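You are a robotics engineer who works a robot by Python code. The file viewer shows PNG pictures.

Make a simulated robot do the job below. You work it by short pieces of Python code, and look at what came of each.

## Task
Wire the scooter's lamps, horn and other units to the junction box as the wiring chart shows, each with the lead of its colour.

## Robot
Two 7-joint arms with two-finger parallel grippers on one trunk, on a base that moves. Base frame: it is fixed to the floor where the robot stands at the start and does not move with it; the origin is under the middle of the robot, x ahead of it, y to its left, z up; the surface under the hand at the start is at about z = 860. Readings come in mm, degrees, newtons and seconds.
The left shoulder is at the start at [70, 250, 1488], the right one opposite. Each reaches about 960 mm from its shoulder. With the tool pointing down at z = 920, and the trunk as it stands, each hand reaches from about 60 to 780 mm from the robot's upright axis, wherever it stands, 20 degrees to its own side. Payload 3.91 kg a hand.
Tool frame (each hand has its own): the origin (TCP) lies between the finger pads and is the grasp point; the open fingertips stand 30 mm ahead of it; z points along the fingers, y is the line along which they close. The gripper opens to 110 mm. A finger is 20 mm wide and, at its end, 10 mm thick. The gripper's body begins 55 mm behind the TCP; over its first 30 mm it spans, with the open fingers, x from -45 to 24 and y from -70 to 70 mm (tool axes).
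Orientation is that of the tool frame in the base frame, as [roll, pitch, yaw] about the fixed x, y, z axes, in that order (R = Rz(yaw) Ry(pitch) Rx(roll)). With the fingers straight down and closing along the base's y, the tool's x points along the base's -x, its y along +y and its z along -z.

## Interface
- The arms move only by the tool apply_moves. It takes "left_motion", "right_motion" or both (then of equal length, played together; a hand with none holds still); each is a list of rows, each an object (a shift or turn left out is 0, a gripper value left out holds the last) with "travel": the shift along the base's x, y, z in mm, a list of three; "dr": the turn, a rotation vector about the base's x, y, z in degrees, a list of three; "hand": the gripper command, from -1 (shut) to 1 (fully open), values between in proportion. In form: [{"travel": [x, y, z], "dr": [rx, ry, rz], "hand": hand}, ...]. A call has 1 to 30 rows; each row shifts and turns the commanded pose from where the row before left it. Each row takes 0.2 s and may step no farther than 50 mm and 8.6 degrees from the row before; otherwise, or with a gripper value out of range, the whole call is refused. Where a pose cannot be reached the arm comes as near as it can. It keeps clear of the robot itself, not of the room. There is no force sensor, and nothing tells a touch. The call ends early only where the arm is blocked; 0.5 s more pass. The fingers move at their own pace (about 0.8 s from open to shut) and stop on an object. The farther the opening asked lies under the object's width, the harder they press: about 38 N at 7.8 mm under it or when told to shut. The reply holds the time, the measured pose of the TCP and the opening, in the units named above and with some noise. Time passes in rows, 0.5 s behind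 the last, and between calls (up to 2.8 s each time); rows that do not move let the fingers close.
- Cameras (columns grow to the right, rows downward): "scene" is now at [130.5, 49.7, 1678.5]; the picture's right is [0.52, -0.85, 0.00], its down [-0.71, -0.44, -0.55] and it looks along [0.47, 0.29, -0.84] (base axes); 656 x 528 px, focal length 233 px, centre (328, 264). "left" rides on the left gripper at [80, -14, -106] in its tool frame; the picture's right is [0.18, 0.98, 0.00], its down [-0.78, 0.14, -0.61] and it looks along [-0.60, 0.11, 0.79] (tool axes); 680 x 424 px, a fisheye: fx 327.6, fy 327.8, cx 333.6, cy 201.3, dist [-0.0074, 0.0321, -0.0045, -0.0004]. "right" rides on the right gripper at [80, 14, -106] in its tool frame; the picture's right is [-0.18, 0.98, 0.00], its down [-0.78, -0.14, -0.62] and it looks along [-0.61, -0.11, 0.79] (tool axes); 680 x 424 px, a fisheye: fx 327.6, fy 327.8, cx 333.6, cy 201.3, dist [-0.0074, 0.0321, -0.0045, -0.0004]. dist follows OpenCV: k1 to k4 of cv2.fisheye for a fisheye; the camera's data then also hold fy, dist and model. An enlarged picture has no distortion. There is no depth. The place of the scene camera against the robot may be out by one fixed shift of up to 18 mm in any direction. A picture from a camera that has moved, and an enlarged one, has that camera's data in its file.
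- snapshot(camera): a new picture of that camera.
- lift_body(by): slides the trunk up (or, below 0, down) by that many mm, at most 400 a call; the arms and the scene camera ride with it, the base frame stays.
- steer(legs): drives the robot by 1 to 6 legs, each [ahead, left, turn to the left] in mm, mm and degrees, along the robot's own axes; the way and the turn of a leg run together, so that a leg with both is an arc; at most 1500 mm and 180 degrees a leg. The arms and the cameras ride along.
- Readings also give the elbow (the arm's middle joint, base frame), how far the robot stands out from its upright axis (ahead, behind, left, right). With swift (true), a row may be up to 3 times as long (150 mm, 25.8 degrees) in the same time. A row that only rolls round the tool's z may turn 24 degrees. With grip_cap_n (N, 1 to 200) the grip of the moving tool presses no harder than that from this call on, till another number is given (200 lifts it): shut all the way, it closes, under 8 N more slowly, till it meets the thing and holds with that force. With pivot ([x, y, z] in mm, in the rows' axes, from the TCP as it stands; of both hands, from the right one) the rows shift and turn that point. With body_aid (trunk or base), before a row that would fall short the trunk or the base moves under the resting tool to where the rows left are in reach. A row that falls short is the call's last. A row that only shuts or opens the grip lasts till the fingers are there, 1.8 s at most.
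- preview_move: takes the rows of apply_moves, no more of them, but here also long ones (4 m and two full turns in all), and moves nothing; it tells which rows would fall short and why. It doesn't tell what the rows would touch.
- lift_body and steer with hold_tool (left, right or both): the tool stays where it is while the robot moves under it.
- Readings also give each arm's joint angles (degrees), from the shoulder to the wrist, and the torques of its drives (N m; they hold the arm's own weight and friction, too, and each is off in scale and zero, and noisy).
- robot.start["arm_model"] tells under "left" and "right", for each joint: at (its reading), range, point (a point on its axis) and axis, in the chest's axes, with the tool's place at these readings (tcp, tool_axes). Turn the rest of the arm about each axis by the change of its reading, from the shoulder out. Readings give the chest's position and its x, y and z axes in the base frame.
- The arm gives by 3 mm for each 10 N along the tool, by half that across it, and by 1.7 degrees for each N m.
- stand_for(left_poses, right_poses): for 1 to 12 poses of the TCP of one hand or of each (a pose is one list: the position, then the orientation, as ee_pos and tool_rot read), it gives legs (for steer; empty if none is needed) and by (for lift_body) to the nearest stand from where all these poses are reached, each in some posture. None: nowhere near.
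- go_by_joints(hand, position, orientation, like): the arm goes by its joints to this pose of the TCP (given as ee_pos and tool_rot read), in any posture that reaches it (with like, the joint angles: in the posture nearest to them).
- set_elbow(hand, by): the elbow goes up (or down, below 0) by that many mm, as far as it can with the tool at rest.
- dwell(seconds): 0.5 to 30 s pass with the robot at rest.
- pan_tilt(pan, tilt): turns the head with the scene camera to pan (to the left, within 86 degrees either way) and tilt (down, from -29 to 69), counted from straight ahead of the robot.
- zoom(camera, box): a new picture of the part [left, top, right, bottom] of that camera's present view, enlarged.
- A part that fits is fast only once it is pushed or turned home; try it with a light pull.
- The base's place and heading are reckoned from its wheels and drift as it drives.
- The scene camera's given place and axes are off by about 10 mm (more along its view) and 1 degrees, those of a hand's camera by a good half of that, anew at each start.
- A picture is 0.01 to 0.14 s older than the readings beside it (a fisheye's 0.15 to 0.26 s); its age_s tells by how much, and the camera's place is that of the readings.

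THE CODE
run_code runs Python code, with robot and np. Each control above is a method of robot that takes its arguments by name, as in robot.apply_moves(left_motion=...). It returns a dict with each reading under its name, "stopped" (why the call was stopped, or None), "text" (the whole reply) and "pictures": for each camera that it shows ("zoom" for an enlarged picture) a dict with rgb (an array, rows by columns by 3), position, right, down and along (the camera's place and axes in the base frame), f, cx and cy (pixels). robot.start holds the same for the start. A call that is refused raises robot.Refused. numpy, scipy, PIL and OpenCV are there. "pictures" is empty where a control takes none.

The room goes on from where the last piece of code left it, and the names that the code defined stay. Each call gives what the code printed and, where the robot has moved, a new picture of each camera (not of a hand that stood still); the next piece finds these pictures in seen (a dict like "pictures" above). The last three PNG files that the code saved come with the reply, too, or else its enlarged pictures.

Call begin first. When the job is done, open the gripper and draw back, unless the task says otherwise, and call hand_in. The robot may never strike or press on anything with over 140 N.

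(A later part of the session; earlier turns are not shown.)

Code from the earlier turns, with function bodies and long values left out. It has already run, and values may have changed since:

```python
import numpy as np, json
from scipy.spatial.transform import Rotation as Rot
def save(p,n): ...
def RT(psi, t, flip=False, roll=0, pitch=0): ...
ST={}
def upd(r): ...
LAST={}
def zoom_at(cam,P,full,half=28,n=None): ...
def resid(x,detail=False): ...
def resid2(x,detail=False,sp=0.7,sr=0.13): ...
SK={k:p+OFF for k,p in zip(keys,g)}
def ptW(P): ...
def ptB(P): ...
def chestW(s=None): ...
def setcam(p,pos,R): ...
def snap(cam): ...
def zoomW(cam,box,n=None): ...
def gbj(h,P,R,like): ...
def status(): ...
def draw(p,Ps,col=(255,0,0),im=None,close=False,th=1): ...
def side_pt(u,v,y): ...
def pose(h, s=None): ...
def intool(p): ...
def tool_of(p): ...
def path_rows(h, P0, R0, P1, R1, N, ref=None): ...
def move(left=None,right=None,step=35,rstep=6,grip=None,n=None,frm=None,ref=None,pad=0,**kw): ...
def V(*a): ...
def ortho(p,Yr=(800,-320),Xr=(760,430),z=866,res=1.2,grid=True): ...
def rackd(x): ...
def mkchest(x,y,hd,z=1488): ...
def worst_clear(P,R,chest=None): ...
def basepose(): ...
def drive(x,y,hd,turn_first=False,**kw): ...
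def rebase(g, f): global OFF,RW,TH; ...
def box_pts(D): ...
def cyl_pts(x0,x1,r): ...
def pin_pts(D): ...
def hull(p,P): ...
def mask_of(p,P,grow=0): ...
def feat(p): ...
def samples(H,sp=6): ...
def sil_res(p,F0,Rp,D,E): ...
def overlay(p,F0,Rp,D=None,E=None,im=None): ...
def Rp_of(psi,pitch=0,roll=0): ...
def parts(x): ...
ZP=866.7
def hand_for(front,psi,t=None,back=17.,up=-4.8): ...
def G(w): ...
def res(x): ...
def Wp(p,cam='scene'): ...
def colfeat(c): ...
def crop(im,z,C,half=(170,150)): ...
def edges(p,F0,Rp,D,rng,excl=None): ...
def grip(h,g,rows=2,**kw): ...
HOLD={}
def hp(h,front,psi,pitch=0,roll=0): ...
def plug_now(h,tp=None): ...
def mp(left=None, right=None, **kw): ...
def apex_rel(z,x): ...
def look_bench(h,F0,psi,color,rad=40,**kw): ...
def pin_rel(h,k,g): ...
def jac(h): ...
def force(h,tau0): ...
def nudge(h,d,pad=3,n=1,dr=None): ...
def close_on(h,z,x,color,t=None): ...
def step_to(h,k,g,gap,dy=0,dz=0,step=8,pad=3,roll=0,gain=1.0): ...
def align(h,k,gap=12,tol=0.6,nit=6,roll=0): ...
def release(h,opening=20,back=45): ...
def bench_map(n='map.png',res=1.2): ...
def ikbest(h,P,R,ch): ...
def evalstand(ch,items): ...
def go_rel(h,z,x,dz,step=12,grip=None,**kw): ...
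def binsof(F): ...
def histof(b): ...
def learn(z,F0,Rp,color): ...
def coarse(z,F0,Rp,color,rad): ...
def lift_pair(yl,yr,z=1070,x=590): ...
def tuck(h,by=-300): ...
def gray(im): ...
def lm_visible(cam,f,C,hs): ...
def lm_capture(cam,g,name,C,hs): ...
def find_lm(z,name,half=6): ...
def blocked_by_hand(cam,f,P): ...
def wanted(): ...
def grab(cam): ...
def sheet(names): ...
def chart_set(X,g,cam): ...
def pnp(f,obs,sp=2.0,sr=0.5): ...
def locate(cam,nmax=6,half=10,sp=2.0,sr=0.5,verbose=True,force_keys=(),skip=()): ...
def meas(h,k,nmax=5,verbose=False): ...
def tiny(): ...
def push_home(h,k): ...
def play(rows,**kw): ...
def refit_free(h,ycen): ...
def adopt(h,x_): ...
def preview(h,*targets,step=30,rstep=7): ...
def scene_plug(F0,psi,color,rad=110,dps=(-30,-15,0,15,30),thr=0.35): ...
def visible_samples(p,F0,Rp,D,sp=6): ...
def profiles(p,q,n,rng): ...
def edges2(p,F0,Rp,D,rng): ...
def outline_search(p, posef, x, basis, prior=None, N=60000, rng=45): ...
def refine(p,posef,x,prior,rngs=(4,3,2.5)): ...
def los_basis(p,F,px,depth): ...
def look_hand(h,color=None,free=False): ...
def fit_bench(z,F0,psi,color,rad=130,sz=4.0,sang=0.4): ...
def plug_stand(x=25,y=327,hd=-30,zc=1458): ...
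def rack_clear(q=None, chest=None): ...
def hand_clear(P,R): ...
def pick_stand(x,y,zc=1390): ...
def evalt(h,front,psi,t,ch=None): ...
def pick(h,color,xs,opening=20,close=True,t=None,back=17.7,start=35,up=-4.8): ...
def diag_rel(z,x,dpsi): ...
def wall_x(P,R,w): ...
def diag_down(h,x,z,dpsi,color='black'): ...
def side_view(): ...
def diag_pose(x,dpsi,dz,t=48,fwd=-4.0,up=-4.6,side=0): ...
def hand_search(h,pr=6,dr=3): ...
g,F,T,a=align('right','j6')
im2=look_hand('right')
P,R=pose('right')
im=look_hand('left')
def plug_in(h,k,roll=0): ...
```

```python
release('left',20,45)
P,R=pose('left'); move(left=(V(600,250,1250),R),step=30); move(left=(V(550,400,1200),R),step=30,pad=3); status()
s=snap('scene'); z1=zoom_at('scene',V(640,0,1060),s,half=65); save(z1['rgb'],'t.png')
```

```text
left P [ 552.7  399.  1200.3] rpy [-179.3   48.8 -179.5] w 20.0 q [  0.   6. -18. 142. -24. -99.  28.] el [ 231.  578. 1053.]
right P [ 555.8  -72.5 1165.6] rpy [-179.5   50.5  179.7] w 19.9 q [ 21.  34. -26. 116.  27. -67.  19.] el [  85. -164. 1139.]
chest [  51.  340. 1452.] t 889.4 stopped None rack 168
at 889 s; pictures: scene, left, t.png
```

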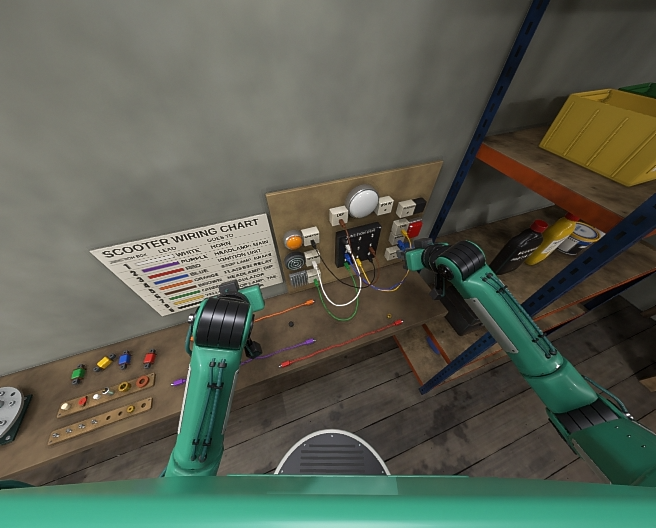

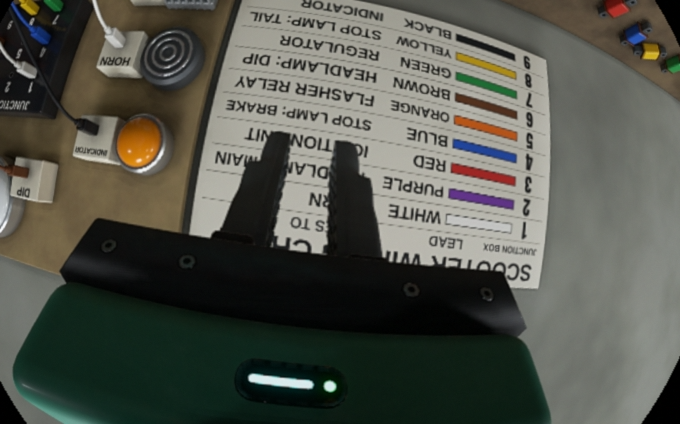

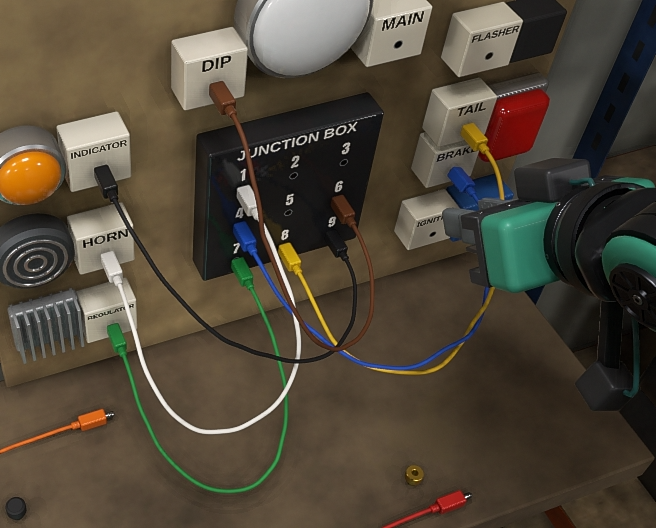

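```python
tiny()
P,R=pose('right'); move(right=(V(520,-40,1260),R),step=30); move(right=(V(520,90,1270),R),step=30,pad=1)
pick_stand(60,470); status()
g,f,obs=locate('right',half=16,sp=10,sr=1.5); rebase(g,f)
P,R=pose('left'); move(left=(V(540,860,1200),RT(20,48)),step=35,pad=3)
for t in (15,25,35):
    for y in (362,690): evalt('right',(483,y,ZP),90,t)
for t in (25,35):
    evalt('right',(678,645,ZP),75,t); evalt('right',(600,715,ZP),100,t)
```

```text
base (array([ 46.02, 345.9 ]), np.float64(-4.162856992611418)) None
base (array([ 60.18, 465.25]), np.float64(0.3371430073885815)) None
left P [ 560.6  557.  1202.2] rpy [-179.    48.8 -175. ] w 20.0 q [  16.   -5.  -30.  134.  -23. -107.   20.] el [ 258.  669. 1011.]
right P [ 554.5  245.3 1270.8] rpy [-179.3   50.4 -175.6] w 19.9 q [  32.   31.  -22.  144.   23. -111.   38.] el [ 331.   19. 1102.]
chest [  67.  463. 1391.] t 899.9 stopped None rack 287
right pnp ['indL', 'dipR', 'j2', 'main', 'hornR', 'c6'] d [ 0.54 -0.73 -0.09 -0.02 -0.05 -0.13] res [0.04 0.09 0.01 0.   0.1  0.24] failed []
rebase: yaw -0.13 shift [ 0.54 -0.73 -0.09]
right (483, 362, 866.7) 90 15 err 0 margin 35 [  62.   39. -108.  109.   58.  -51.  -11.] wrist [ 483.  299. 1072.] worst 234
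right (483, 690, 866.7) 90 15 err 0 margin 18 [ 53.  -5. -97.  76.  55. -65.  -3.] wrist [ 483.  627. 1072.] worst 498
right (483, 362, 866.7) 90 25 err 0 margin 36 [  59.   44. -106.  108.   63.  -41.  -19.] wrist [ 483.  263. 1061.] worst 212
right (483, 690, 866.7) 90 25 err 0 margin 22 [  55.   -1. -100.   81.   57.  -52.   -2.] wrist [ 483.  591. 1061.] worst 490
right (483, 362, 866.7) 90 35 err 0 margin 37 [ 46.  48. -91. 107.  72. -37. -37.] wrist [ 483.  230. 1044.] worst 196
right (483, 690, 866.7) 90 35 err 0 margin 26 [  59.    3. -107.   83.   58.  -36.    2.] wrist [ 483.  558. 1044.] worst 469
right (678, 645, 866.7) 75 25 err 0 margin 20 [ 57.  -3. -88.  55.  68. -50. -18.] wrist [ 652.  550. 1061.] worst 494
right (600, 715, 866.7) 100 25 err 0 margin 13 [ 56. -10. -90.  51.  77. -54. -42.] wrist [ 617.  618. 1061.] worst 499
right (678, 645, 866.7) 75 35 err 0 margin 24 [ 50.   1. -78.  59.  64. -45. -24.] wrist [ 644.  517. 1044.] worst 484
right (600, 715, 866.7) 100 35 err 0 margin 16 [ 54.  -7. -89.  53.  85. -47. -50.] wrist [ 623.  585. 1044.] worst 499
at 902 s; pictures: scene, right, left, t.png
```

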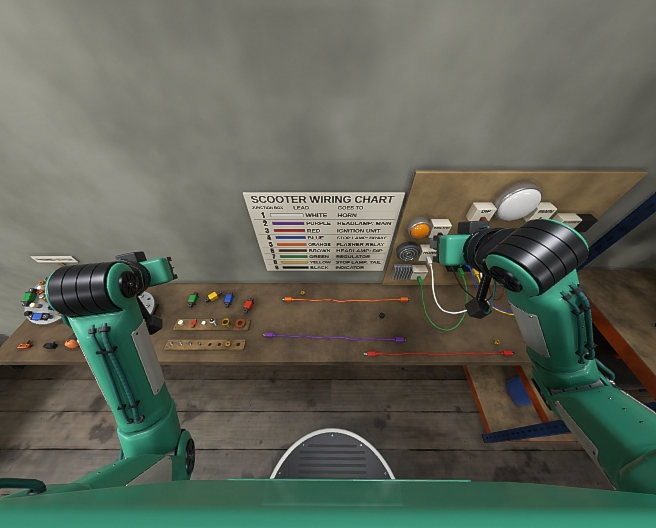

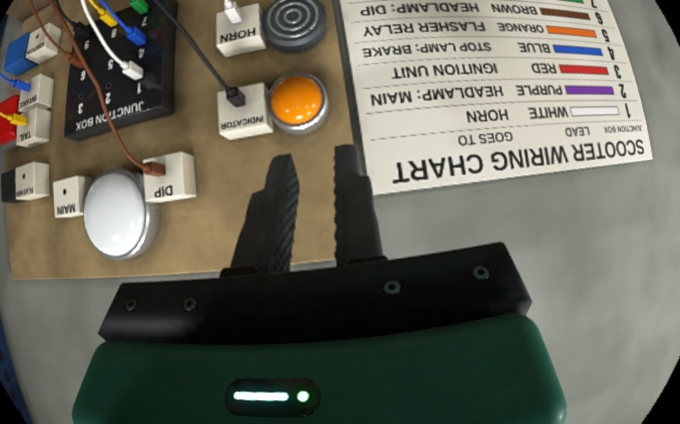

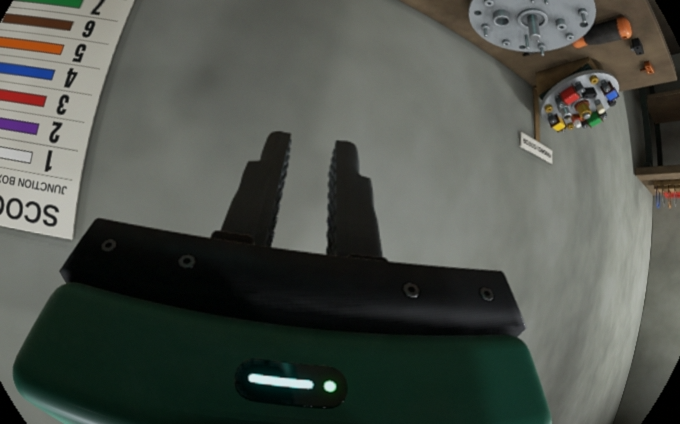

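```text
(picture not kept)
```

```python
xb,im=scene_plug(V(483,362,ZP),90,'red',thr=0.3)
xo,im=scene_plug(V(678,645,ZP),90,'orange',thr=0.3); tiny()
T1=hand_for(V(530,400,ZP+260),45,35); T2=hand_for(V(xb[0],xb[1],ZP+90),90,25)
print(preview('right',T1,T2,hand_for(xb[:3],90,25))[:300])
move(right=T1,step=35); move(right=T2,step=30,pad=1); status()
pick('right','red',xb,opening=20,t=25,up=-2.8); status()
```

```text
scene red [483.6 361.  866.7  90. ] score 0.74
scene orange [679.5 642.5 866.7  90. ] score 0.81
every row is in reach
left P [ 541.5  861.1 1198.3] rpy [-179.9   48.1 -159.8] w 20.0 q [  10.   12.   16.  140.    5. -104.    9.] el [ 218.  805. 1008.]
right P [483.6 339.  981.9] rpy [179.7  25.2 -89.7] w 19.9 q [ 22.  40. -48. 119.  58. -80. -35.] el [ 261.  -34. 1099.]
chest [  67.  464. 1388.] t 907.3 stopped None rack 239
right red plug [484.5 361.6 868.   90.5   0.    0. ] q [141.     0.13   0.97] apex [-18.5   0.7  31.7] dyaw -0.6
right red plug [485.  361.3 868.3  90.3  -0.    0.1] q [149.     0.12   0.96] apex [-17.8  -0.1  12.1] dyaw -0.0
right red plug [485.1 362.2 868.5  90.3   0.1  -0.1] q [153.     0.25   0.95] apex [-17.    0.2   1.3] dyaw 0.0
right red plug [484.  362.6 867.4  90.4  -0.1   0.1] q [140.     0.24   0.95] apex [-18.7  -0.6  -2.4] dyaw 0.1
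right red plug [484.  361.1 868.5  90.5  -0.    0.1] q [148.     0.24   0.95] apex [-17.6  -0.4  -3.4] dyaw -0.0
right red in hand: front [17.03 -0.42  3.28] y/p/r [ 0.1 -1.  -0.1] q [67.    0.28  0.99] w 11.0
left P [ 541.5  861.2 1198.3] rpy [-179.9   48.1 -159.8] w 20.0 q [  10.   12.   16.  140.    5. -104.    9.] el [ 218.  805. 1008.]
right P [484.2 341.2 895.9] rpy [179.7  24.9 -89.8] w 11.0 q [ 18.  38. -51. 109.  53. -71. -42.] el [ 243.  -17. 1079.]
chest [  66.  464. 1388.] t 913.9 stopped None rack 254
at 914 s; pictures: scene, right, t.png
```

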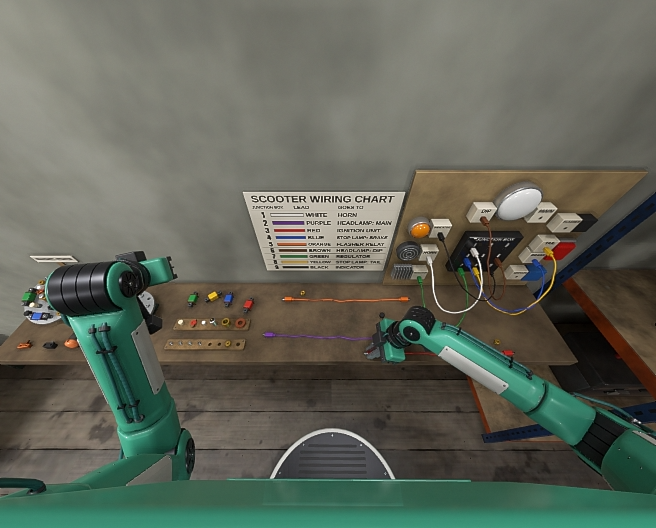

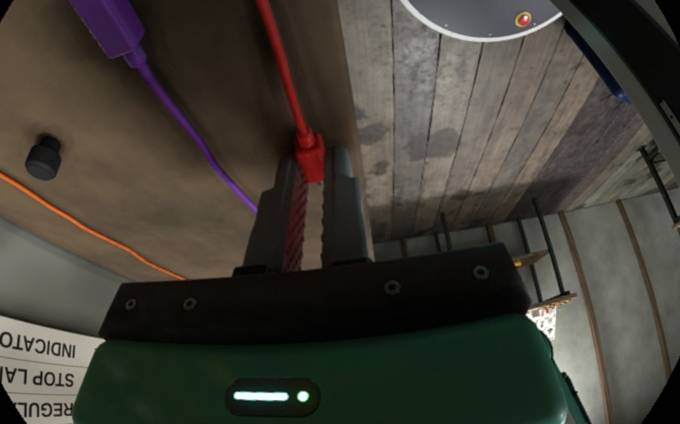

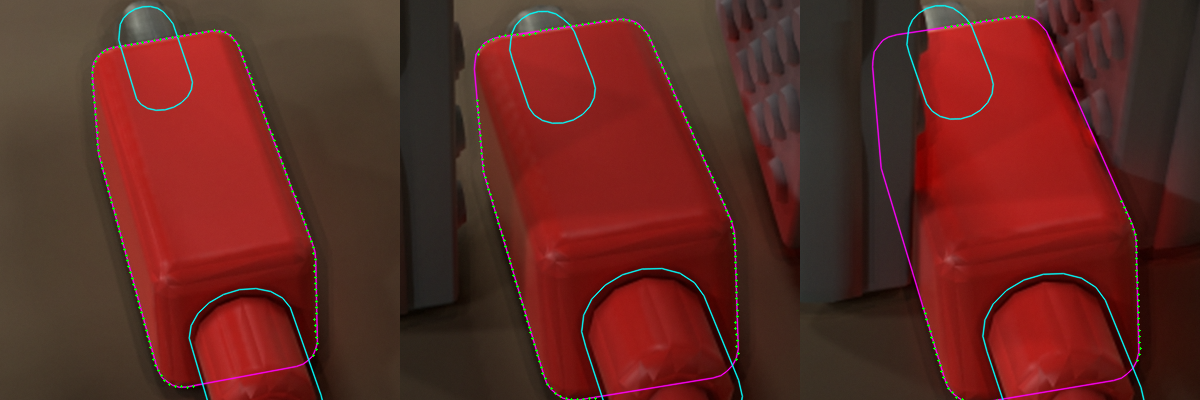

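```python
tiny(); F0,a=plug_now('right'); print(F0,a)
mp(right=(F0+V(0,3,5),90),step=5)
mp(right=((494,690,F0[2]+5),90),step=14)
mp(right=((494,690,F0[2]+0.3),90),step=3,pad=1)
grip('right',G(24),rows=2)
P,R=pose('right'); move(right=(P+V(0,-10,90),R),step=25,pad=1)
xo=V(679.5,643.5,ZP,90)
T=diag_pose(xo,-15,90,t=30,fwd=-2,up=-3); print(preview('right',T,diag_pose(xo,-15,0,t=30,fwd=-2,up=-3))[:200], wall_x(*T,24), 'wrist',T[0]-T[1][:,2]*185)
move(right=T,step=30,pad=3); status()
```

```text
[484.41 361.84 867.75] [ 0.16 -0.88 90.42]
every row is in reach (np.float64(704.7156074489947), np.float64(730.2129283687591)) wrist [ 653.4  533.1 1144.9]
left P [ 540.7  862.5 1198.9] rpy [-179.8   48.1 -159.8] w 20.0 q [  10.   12.   16.  140.    5. -105.    9.] el [ 218.  805. 1008.]
right P [677.5 621.7 984.4] rpy [ 179.7   30.1 -105.3] w 23.9 q [ 41.  -5. -49.  70.  41. -74. -27.] el [ 404.  263. 1098.]
chest [  68.  465. 1390.] t 925.6 stopped None rack 501
at 926 s; pictures: scene, right, t.png
```

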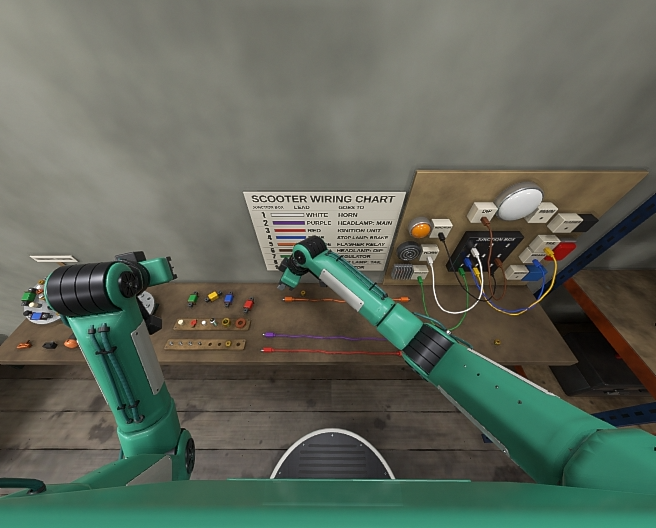

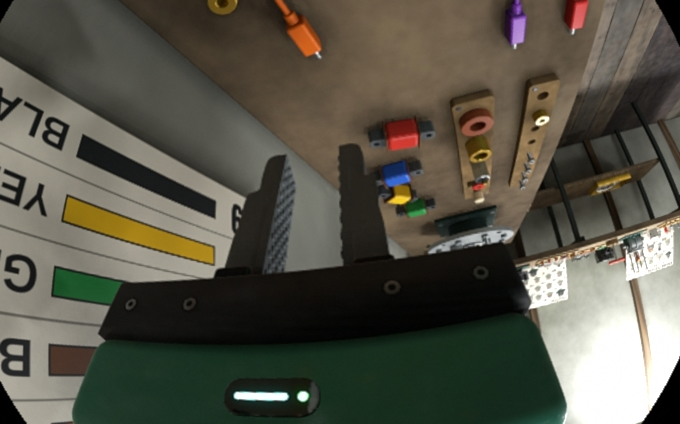

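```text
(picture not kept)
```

```python
kw=dict(t=30,fwd=-2,up=-3)
move(right=diag_pose(xo,-15,35,**kw),step=20,pad=3)
x,z,im0=look_bench('right',xo[:3],90,'orange',rad=130); print(diag_rel(z,x,-15))
for dz in (15,5,0):
    move(right=diag_pose(x,-15,dz,**kw),frm={'right':tool_of(z)},step=8 if dz else 3,pad=3)
    x,z,im=look_bench('right',x[:3],x[3],'orange',rad=70); a=diag_rel(z,x,-15); print('  rel',a)
    if LAST['qual'][2]<0.6 or abs(a[1])>2.2: break
save(np.hstack([im0,im]),'t.png')
```

```text
right orange plug [681.4 641.7 867.3  90.3  -0.   -0.2] q [144.    0.1   1. ] apex [-14.1   1.6  31.2] dyaw -15.3
[-1.45  1.24 31.15]
right orange plug [680.5 642.1 867.8  90.1  -0.1  -0. ] q [152.     0.29   0.96] apex [-14.4   1.3  12. ] dyaw -15.1
  rel [-1.66  0.86 12.02]
right orange plug [680.8 641.7 867.3  90.3  -0.1   0. ] q [154.     0.23   0.85] apex [-16.  -0.   2.] dyaw -14.9
  rel [-2.91 -0.8   2.03]
right orange plug [681.4 642.6 867.8  90.1  -0.2   0.1] q [156.     0.43   0.93] apex [-14.4   0.7  -3.6] dyaw -14.7
  rel [-1.59  0.35 -3.61]
at 930 s; pictures: scene, right, t.png
```

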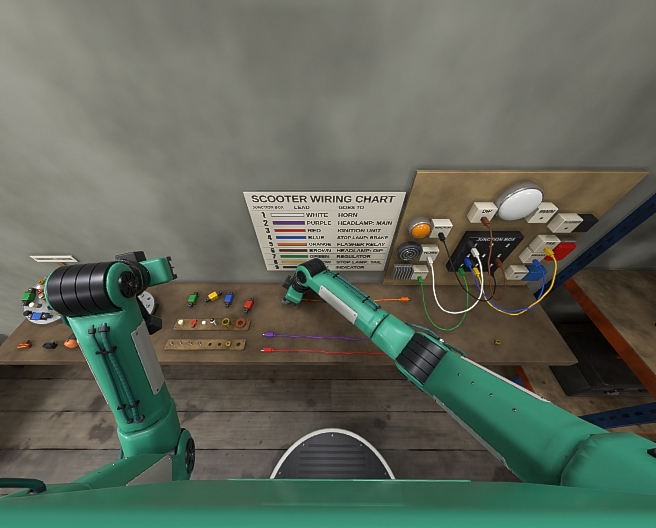

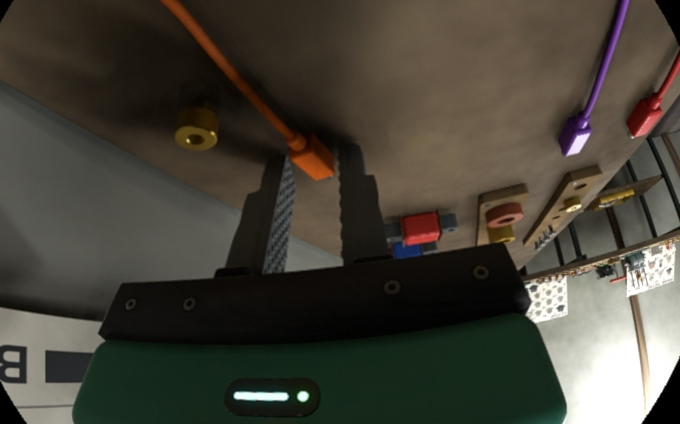

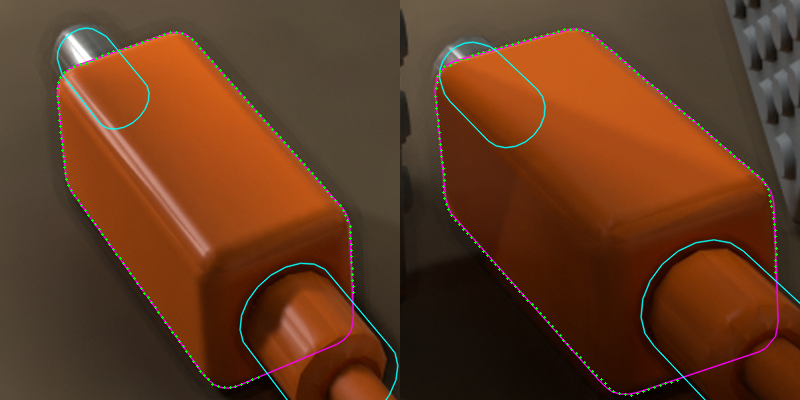

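```python
Rn=RT(0,30).T
HOLD['right']=dict(F=V(10,0,30)+Rn@V(14.3,-0.45,3.8),R=Rn,t=30)
grip('right',-1,rows=3); im=look_hand('right','orange'); save(im,'t.png')
F0,a=plug_now('right'); print(F0,a)
assert 10<ST['right_gripper_width']<12
mp(right=(F0+V(-2,4,5),77),step=5)
mp(right=((652,675,F0[2]+5),92),step=10)
mp(right=((605,715,F0[2]+5),100),step=10)
mp(right=((605,715,F0[2]+0.3),100),step=3,pad=1)
grip('right',G(20),rows=2)
P,R=pose('right'); move(right=(P+V(0,-10,90),R),step=25)
move(right=hand_for(V(560,400,ZP+280),45,35),step=35)
move(right=hand_for(V(560,200,ZP+400),0,48),step=35,pad=3); status()
bench_map('t2.png')
```

```text
right orange in hand: front [14.33 -0.41  4.01] y/p/r [-0.1 -0.9  0.3] q [73.    0.3   0.93] w 10.8
[684.19 642.41 869.22] [ 1.03 -1.31 75.49]
Traceback (most recent call last):
  File "code137", line 13, in <module>
    move(right=hand_for(V(560,200,ZP+400),0,48),step=35,pad=3); status()
    ~~~~^^^^^^^^^^^^^^^^^^^^^^^^^^^^^^^^^^^^^^^^^^^^^^^^^^^^^^
  File "code31", line 33, in move
    return play(rows,**kw)
  File "code70", line 16, in play
    if short: raise RuntimeError('SHORT '+' | '.join(short))
              ^^^^^^^^^^^^^^^^^^^^^^^^^^^^^^^^^^^^^^^^^^^^^^
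RuntimeError: SHORT right hand out of reach, approached as far as the arm can: row 6 (row 6: joint 4 at its end (1 is at the shoulder); short by 19.0 mm and 4.0 degrees)
at 943 s; pictures: scene, right, t.png
```

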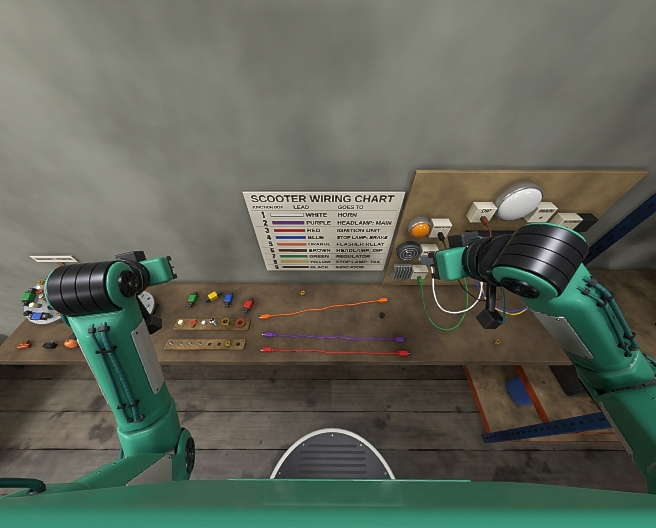

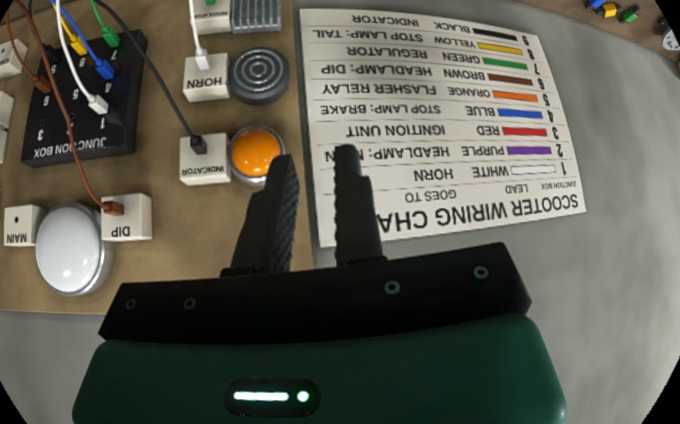

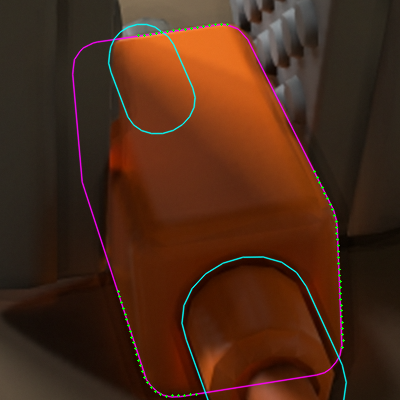

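```python
status(); bench_map('t2.png')
xl,iml=scene_plug(V(494,690,ZP),90,'red',thr=0.3)
xr,imr=scene_plug(V(490,238,ZP),-90,'red',thr=0.3)
c,C=chestW()
for bx in (-60,-20,20):
    evalt('right',xr[:3],-90,50,(V(bx,520,1390),C)); evalt('left',xl[:3],90,48,(V(bx,410,1390),C))
```

```text
left P [ 541.2  860.9 1199.1] rpy [-179.9   48.1 -159.9] w 20.0 q [  10.   12.   16.  140.    5. -105.    9.] el [ 217.  803. 1008.]
right P [ 534.5  261.3 1247.8] rpy [-178.4   43.6 -163.6] w 19.6 q [  35.   41.  -28.  144.   39. -103.   42.] el [ 324.  -40. 1146.]
chest [  65.  465. 1388.] t 943.2 stopped None rack 232
scene red [493.7 687.3 866.7  90. ] score 0.77
scene red [484.6 236.2 866.7 -90. ] score 0.69
right [484.6  236.23 866.7 ] -90 50 err 0 margin 12 [  15.   -6.  -13.   77.  -52. -103.   97.] wrist [ 485.  411. 1008.] worst 397
left [493.7  687.3  866.71] 90 48 err 0 margin 13 [  16.   -6.  -13.   76.  -50. -102.   97.] wrist [ 494.  517. 1013.] worst 470
right [484.6  236.23 866.7 ] -90 50 err 0 margin 11 [   9.   -6.  -14.   84.  -54. -104.   96.] wrist [ 485.  411. 1008.] worst 379
left [493.7  687.3  866.71] 90 48 err 0 margin 12 [  10.   -7.  -13.   84.  -52. -103.   96.] wrist [ 494.  517. 1013.] worst 453
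right [484.6  236.23 866.7 ] -90 50 err 0 margin 11 [   3.   -6.  -14.   91.  -55. -104.   95.] wrist [ 485.  411. 1008.] worst 364
left [493.7  687.3  866.71] 90 48 err 0 margin 11 [   4.   -7.  -13.   90.  -54. -104.   95.] wrist [ 494.  517. 1013.] worst 441
at 943 s; pictures: t2.png
```

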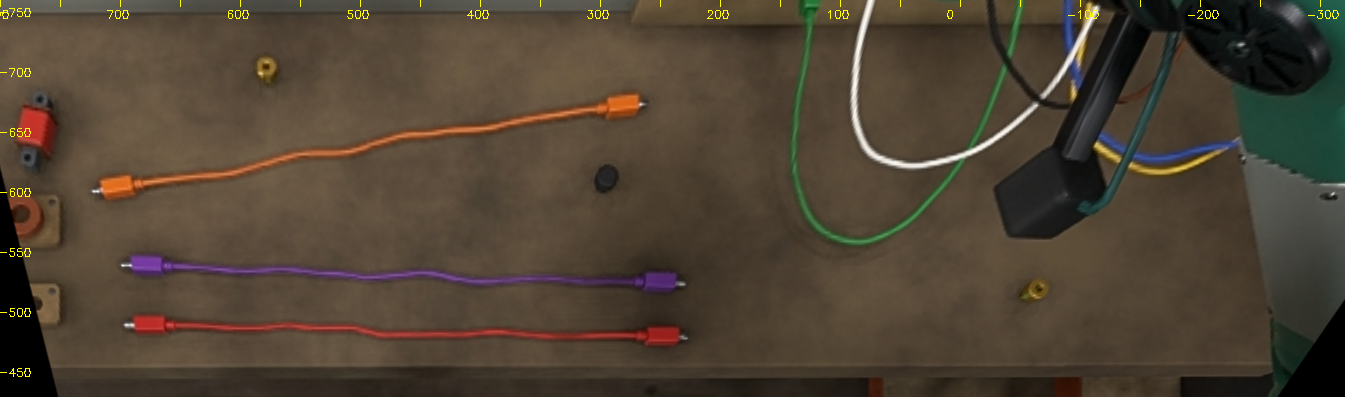

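```python
tiny()
drive(-50,520,0,hold_tool='both'); upd(robot.dwell(seconds=0.5))
g,f,obs=locate('right',half=16,sp=10,sr=1.5); rebase(g,f)
T0=hand_for(V(520,290,ZP+300),-20,50); T1=hand_for(V(500,270,ZP+170),-55,50); T2=hand_for(V(xr[0],xr[1]+10,ZP+75),-90,50); T3=hand_for(V(xr[0],xr[1],ZP),-90,50)
print(preview('right',T0,T1,T2,T3)[:400])
move(right=T0,step=35); move(right=T1,step=35); print(preview('right',T2,T3)[:300]); move(right=T2,step=25,pad=1); status()
pick('right','red',xr,opening=20,t=50,up=-4.5,back=18.3); status()
```

```text
base (array([-50. , 521.5]), np.float64(-0.1931480688797116)) None
right pnp ['indL', 'dipR', 'j2', 'main', 'regL', 'hornR'] d [-2.55  1.96  0.34 -0.01 -0.07  0.04] res [0.04 0.04 0.05 0.03 0.03 0.11] failed []
rebase: yaw 0.04 shift [-2.55  1.96  0.34]
every row is in reach
every row is in reach
left P [ 537.5  862.6 1197.9] rpy [-179.8   48.1 -159.8] w 20.0 q [  22.    8.    3.  125.   -6. -100.   14.] el [ 183.  830. 1030.]
right P [482.4 280.8 961.9] rpy [-179.9   50.2   89.8] w 19.6 q [  14.   -5.  -17.   90.  -53. -113.   90.] el [ 135.  309. 1006.]
chest [ -45.  521. 1388.] t 952.8 stopped None rack 590
right red plug [482.3 242.7 867.6 -91.1   0.1   0.1] q [126.     0.21   1.  ] apex [-12.6   3.8  30.9] dyaw 1.4
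right red plug [483.1 241.3 867.1 -91.3   0.2   0.1] q [112.     0.2    0.93] apex [-18.8  -0.2  10.2] dyaw 0.2
right red plug [481.9 240.2 866.3 -91.5  -0.    0. ] q [111.     0.22   0.93] apex [-19.   -0.5  -0.2] dyaw 0.1
right red plug [481.7 241.7 867.8 -91.4   0.3   0. ] q [111.     0.2    0.95] apex [-17.7   0.9  -5. ] dyaw 0.1
right red in hand: front [17.1  -0.5   5.31] y/p/r [-0.1  0.1  0.1] q [38.    0.21  1.  ] w 10.9
left P [ 537.2  862.2 1198.1] rpy [-179.8   48.1 -159.8] w 20.0 q [  22.    8.    3.  125.   -6. -100.   14.] el [ 183.  830. 1030.]
right P [483.3 274.4 890.7] rpy [179.7  49.9  88.4] w 10.9 q [  12.   -8.  -12.   80.  -54. -104.   97.] el [ 121.  325. 1006.]
chest [ -46.  520. 1389.] t 958.6 stopped None rack 590
at 959 s; pictures: scene, right, t.png
```

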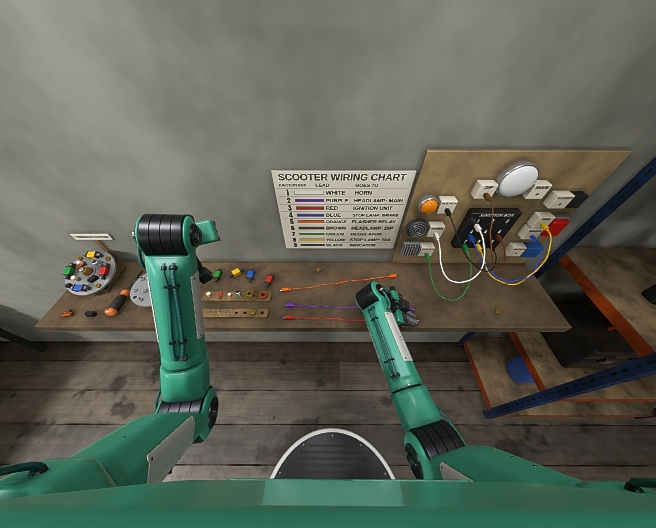

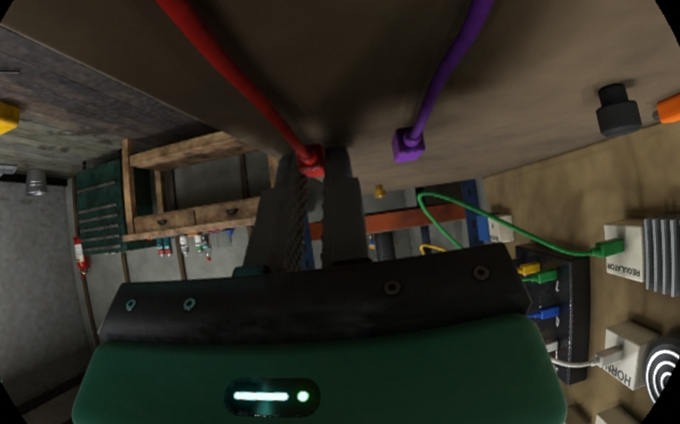

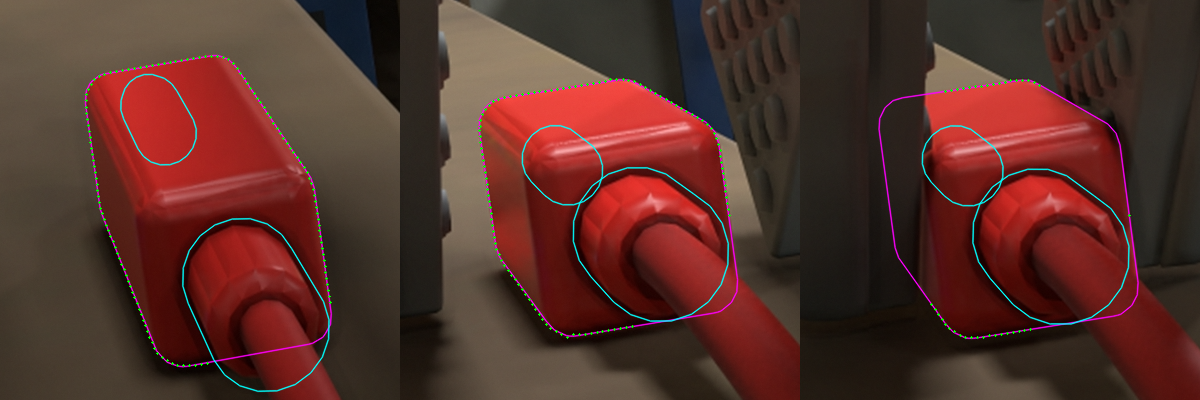

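```python
F,a=plug_now('right'); print(F,a)
mp(right=(F+V(0,3,38),-90),step=12)
mp(right=(F+V(38,24,66),-50),step=12,pad=2)
drive(-50,410,0,hold_tool='both'); upd(robot.dwell(seconds=0.5)); status()
xl,iml=scene_plug(V(493,689,ZP),90,'red',thr=0.3)
s=snap('scene'); z1=zoom_at('scene',V(520,520,880),s,half=80); save(z1['rgb'],'t.png')
```

```text
[482.13 240.75 868.98] [  0.27   0.23 -91.46]
base (array([-45.49, 406.52]), np.float64(-0.35659643083285886)) None
left P [ 538.7  863.6 1198.2] rpy [-179.8   48.1 -159.9] w 20.0 q [ 21.  16.  16. 120.   7. -96.   7.] el [ 178.  777. 1035.]
right P [497.1 290.4 956.2] rpy [-180.   50.  130.] w 10.9 q [  8.  -6. -31.  95. -50. -93.  73.] el [  94.  214. 1000.]
chest [ -43.  411. 1388.] t 965.3 stopped None rack 490
scene red [493.3 686.2 866.7  90. ] score 0.73
at 965 s; pictures: scene, right, t.png
```

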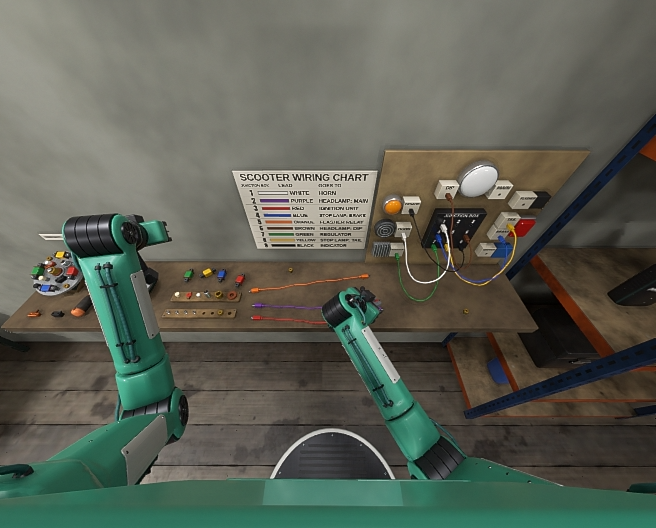

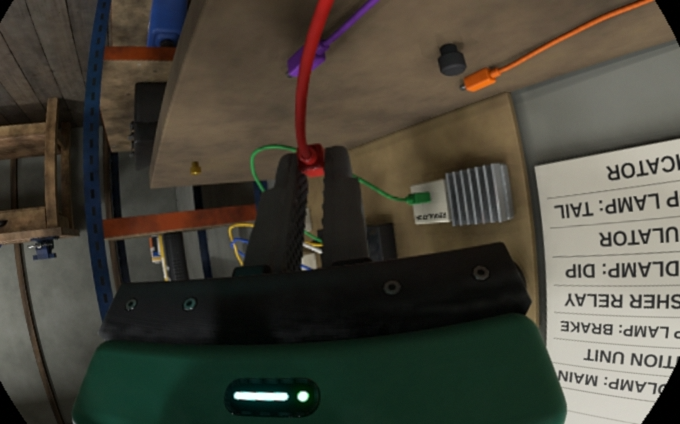

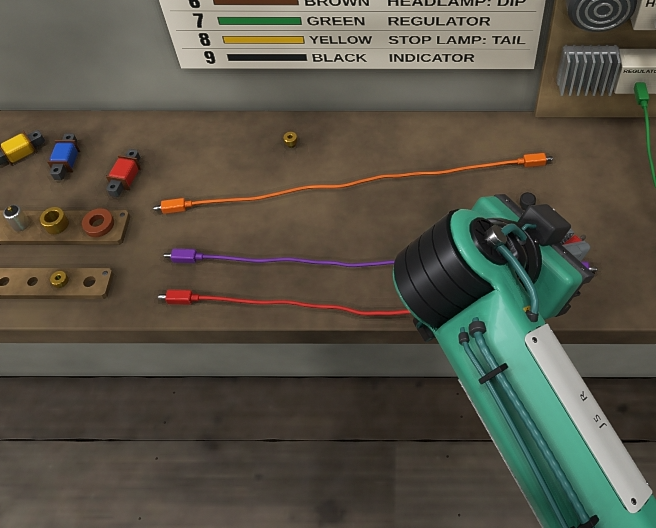

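```python
tiny()
T1=hand_for(V(500,740,ZP+170),50); T2=hand_for(V(xl[0],xl[1]+10,ZP+75),xl[3]); T3=hand_for(V(xl[0],xl[1],ZP),xl[3])
print(preview('left',T1,T2,T3)[:400])
move(left=T1,step=35); move(left=T2,step=25,pad=1); status()
pick('left','red',xl,opening=20,up=-4.5,back=18.2); status()
```

```text
every row is in reach
left P [492.9 663.7 966. ] rpy [179.9  48.  -90.3] w 20.0 q [  13.  -10.   -9.   91.  -58. -107.   84.] el [ 133.  587. 1009.]
right P [499.2 291.4 956.6] rpy [-180.   50.  130.] w 10.9 q [  8.  -6. -31.  95. -50. -93.  73.] el [  94.  214. 1000.]
chest [ -44.  409. 1388.] t 969.2 stopped None rack 488
left red plug [495.3 686.8 867.3  88.9   0.1  -0.2] q [127.     0.27   0.96] apex [-17.7   1.6  29. ] dyaw 0.7
left red plug [493.1 687.8 867.2  88.6  -0.1   0. ] q [124.     0.32   0.99] apex [-19.5  -0.8  10.9] dyaw 0.6
left red plug [494.2 687.3 867.9  88.5   0.1  -0.1] q [124.     0.2    0.98] apex [-17.9  -0.1  -1.4] dyaw 0.1
left red plug [495.  687.6 868.   88.5   0.   -0.1] q [125.     0.24   0.98] apex [-17.8  -0.2  -4.7] dyaw 0.2
left red in hand: front [17.04  0.04  4.8 ] y/p/r [ 0.1  0.3 -0.4] q [73.    0.36  0.89] w 11.0
left P [493.2 652.1 890.2] rpy [179.6  48.  -91.6] w 11.0 q [  12.   -9.  -10.   81.  -55. -100.   93.] el [ 125.  590. 1007.]
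right P [499.5 291.7 956.5] rpy [-180.   50.  130.] w 10.9 q [  8.  -6. -31.  95. -50. -93.  73.] el [  94.  214. 1000.]
chest [ -45.  409. 1389.] t 975.5 stopped None rack 489
at 976 s; pictures: scene, left, t.png
```

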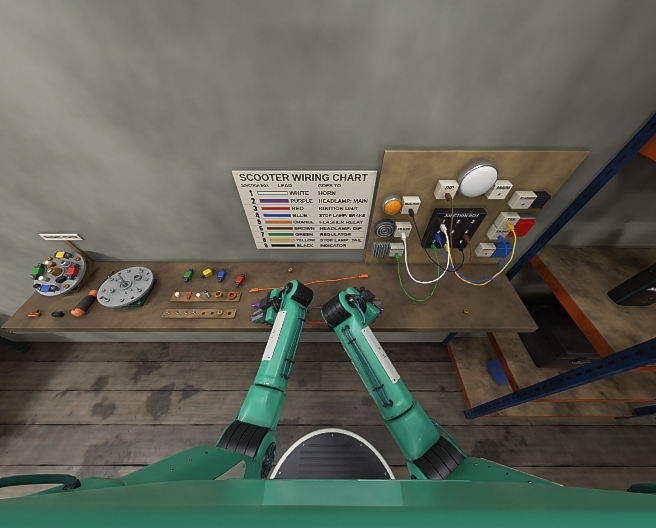

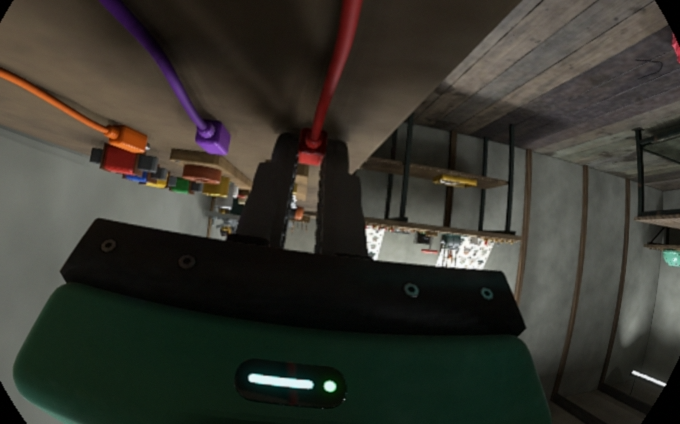

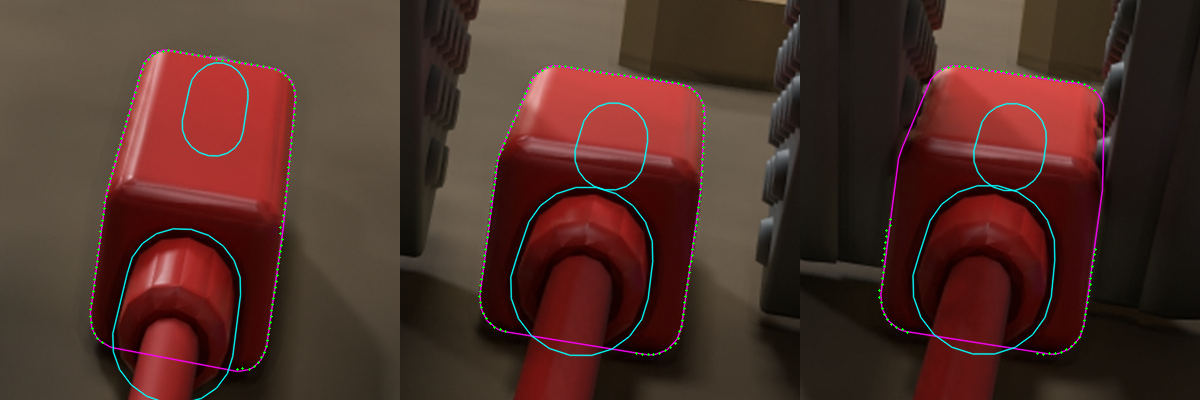

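```python
lift_pair(560,320,z=1130,x=580); status()
im1=look_hand('left'); im2=look_hand('right'); save(np.hstack([im1,im2]),'t.png')
def chest_at(x,y,hd,z):
    return V(x+3,y,z),Rot.from_euler('z',hd,degrees=True).as_matrix()
for st in ((25,327,-30,1458),(35,320,-30,1440),(40,310,-33,1458)):
    print(st)
    evalstand(chest_at(*st),[('left',SK['j3'],0),('left',V(640,-48,1220),0),('right',SK['ign'],0,25),('right',V(600,-190,955),0,25),('right',V(580,-190,1060),0,12),('right',V(600,-200,1200),0),('right',V(560,-190,1130),0)])
```

```text
left P [ 546.8  560.9 1151.5] rpy [179.7  48.2 179.6] w 11.0 q [ 20.   7. -21. 122.  -4. -93.  21.] el [ 179.  696. 1021.]
right P [ 546.4  318.6 1152.3] rpy [-180.    50.2 -179.6] w 10.9 q [ 22.   3. -29. 118. -11. -92.  26.] el [ 186.  151. 1025.]
chest [ -44.  409. 1389.] t 981.4 stopped None rack 428
left red in hand: front [17.07  0.05  4.7 ] y/p/r [0.2 0.4 0.3] q [75.    0.35  0.95] w 11.0
right red in hand: front [17.13 -0.5   5.28] y/p/r [-0.1  0.2  0.1] q [38.    0.14  1.  ] w 10.9
(25, 327, -30, 1458)
   left [ 715.  -48. 1094.] 0 [] err 0 margin 25  [ 66.   2. -85.  61.  19. -84.  96.]
   left [ 640.  -48. 1220.] 0 [] err 0 margin 12  [  73.    3.  -81.   79.   24. -103.   96.]
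   right [ 715. -170.  955.] 0 [25] err 0 margin 24 worst 51 [ 55.   9. -61.  26. 110. -34. -41.]
   right [ 600. -190.  955.] 0 [25] err 0 margin 34 worst 30 [  68.   31. -113.   61.   -1.   13.  111.]
   right [ 580. -190. 1060.] 0 [12] err 0 margin 57 worst 28 [ 64.  43. -90.  84.  66. -23.  25.]
   right [ 600. -200. 1200.] 0 [] err 0 margin 51 worst 31 [ 69.  44. -77.  93.  56. -44.  26.]
   right [ 560. -190. 1130.] 0 [] err 0 margin 47 worst 42 [ 74.  48. -95.  97.  46. -33.  42.]
(35, 320, -30, 1440)
   left [ 715.  -48. 1094.] 0 [] err 0 margin 26  [ 65.   3. -82.  66.  17. -88.  94.]
   left [ 640.  -48. 1220.] 0 [] err 0 margin 9  [  73.    3.  -80.   82.   24. -106.   96.]
   right [ 715. -170.  955.] 0 [25] err 0 margin 37 worst 51 [ 56.  16. -73.  39. 112. -29. -31.]
   right [ 600. -190.  955.] 0 [25] err 0 margin 33 worst 20 [ 26.  10.  -8.  67.  55. -59. -27.]
   right [ 580. -190. 1060.] 0 [12] err 0 margin 53 worst 21 [ 68.  45. -94.  89.  62. -23.  31.]
   right [ 600. -200. 1200.] 0 [] err 0 margin 47 worst 26 [ 69.  45. -75.  97.  56. -47.  27.]
   right [ 560. -190. 1130.] 0 [] err 0 margin 43 worst 38 [ 73.  49. -92. 101.  46. -36.  41.]
(40, 310, -33, 1458)
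   left [ 715.  -48. 1094.] 0 [] err 0 margin 26  [ 65.   9. -85.  71.  19. -89.  99.]
   left [ 640.  -48. 1220.] 0 [] err 0 margin 9  [  38.  -14.  -33.   87.  -35. -104.   54.]
   right [ 715. -170.  955.] 0 [25] err 0 margin 29 worst 51 [ 54.   8. -65.  31. 108. -32. -36.]
   right [ 600. -190.  955.] 0 [25] err 0 margin 33 worst 22 [  69.   29. -114.   64.    0.   11.  110.]
   right [ 580. -190. 1060.] 0 [12] err 0 margin 48 worst 20 [ 70.  40. -99.  86.  60. -20.  35.]
   right [ 600. -200. 1200.] 0 [] err 0 margin 49 worst 24 [ 71.  41. -80.  95.  54. -45.  29.]
   right [ 560. -190. 1130.] 0 [] err 0 margin 45 worst 35 [ 72.  45. -93.  99.  44. -35.  42.]
at 982 s; pictures: scene, right, left, t.png
```

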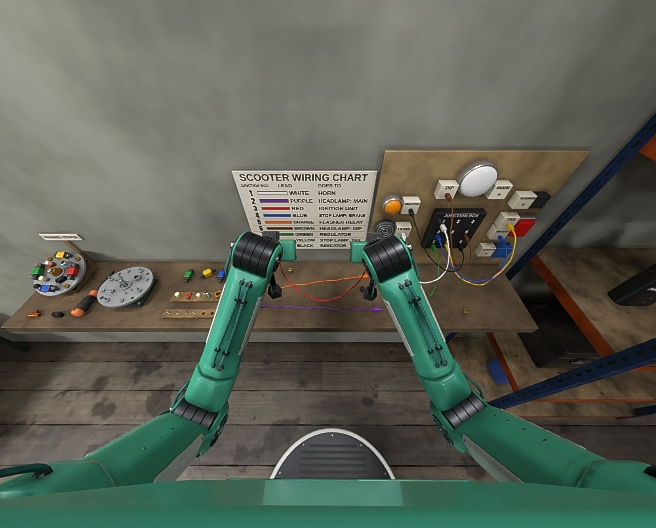

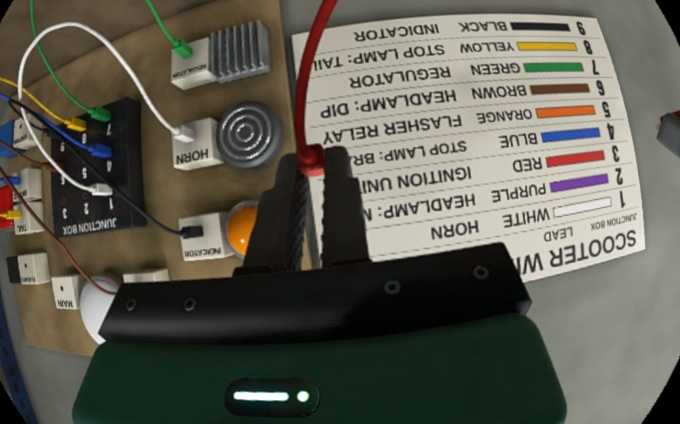

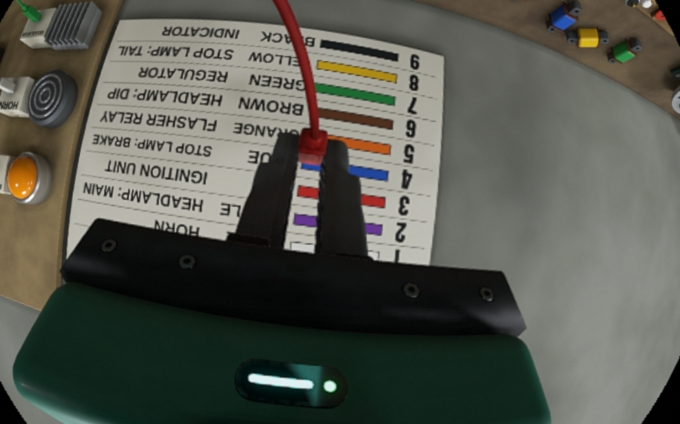

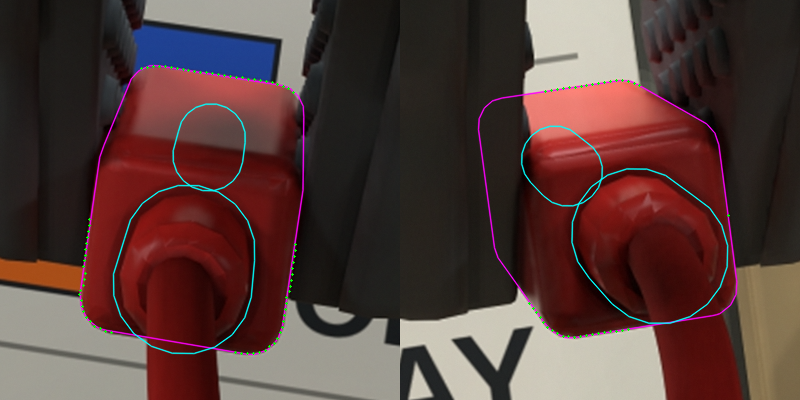

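```python
upd(robot.lift_body(by=62.0))
mp(left=((595,470,1235),0),right=((595,240,1235),0),step=30)
mp(left=((595,270,1235),0),right=((595,45,1235),0),step=30,pad=1); status()
plug_stand(30,325,-30,1452); status()
g,f,obs=locate('right',half=16,sp=10,sr=1.5); rebase(g,f); tiny()
```

```text
left P [ 561.2  269.8 1257.2] rpy [-179.7   48.6  179.9] w 11.0 q [ 40. -15. -49.  94. -16. -98.  46.] el [ 279.  542. 1169.]
right P [ 560.5   44.4 1256. ] rpy [-179.8   50.1 -180. ] w 10.9 q [ 20.  23.   4. 121.  22. -89.   8.] el [ 163.   -1. 1110.]
chest [ -43.  407. 1450.] t 986.5 stopped None rack 287
base (array([ 29.3 , 327.41]), np.float64(-0.1565964308328578)) None
base (array([ 31.41, 325.36]), np.float64(-30.256596430832857)) None
left P [ 559.8  266.4 1256.9] rpy [-179.8   48.2  179.3] w 11.0 q [  17.    5.  -23.  137.  -29. -116.   32.] el [ 345.  465. 1076.]
right P [ 559.4   42.1 1257. ] rpy [-179.8   49.9 -179.8] w 10.9 q [ 31.  -1. -32. 113.  10. -89.  10.] el [ 158.  -20. 1115.]
chest [  32.  324. 1451.] t 994.6 stopped None rack 270
right pnp ['main', 'dipL', 'j2', 'hornR', 'indL', 'tailL'] d [ 4.54  0.08  0.47  0.02 -0.1   0.45] res [0.02 0.04 0.06 0.08 0.1  0.16] failed []
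rebase: yaw 0.45 shift [4.54 0.08 0.47]
at 995 s; pictures: scene, right, left, t.png
```

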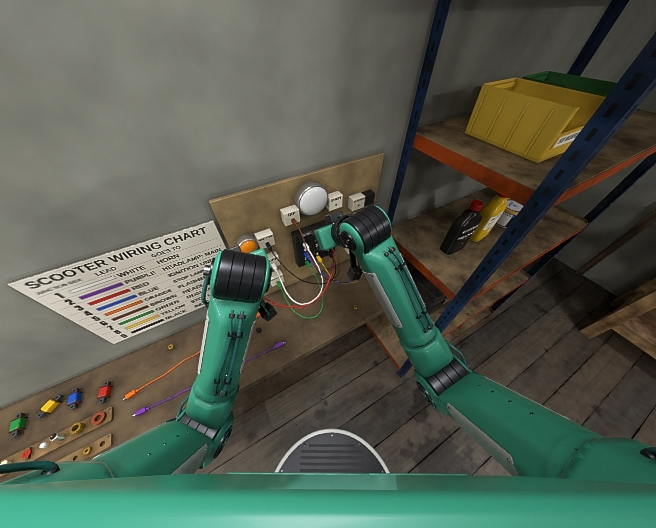

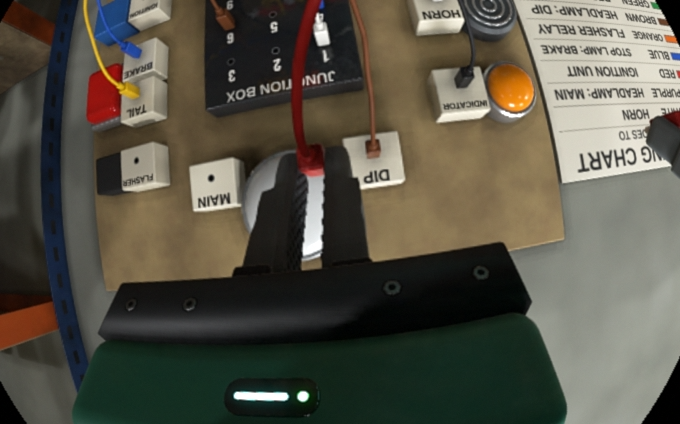

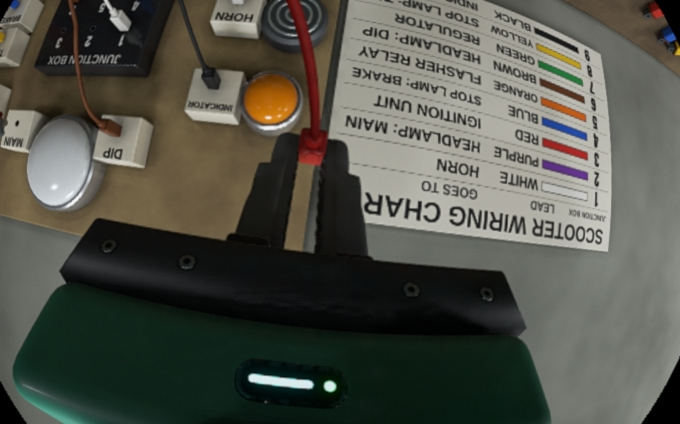

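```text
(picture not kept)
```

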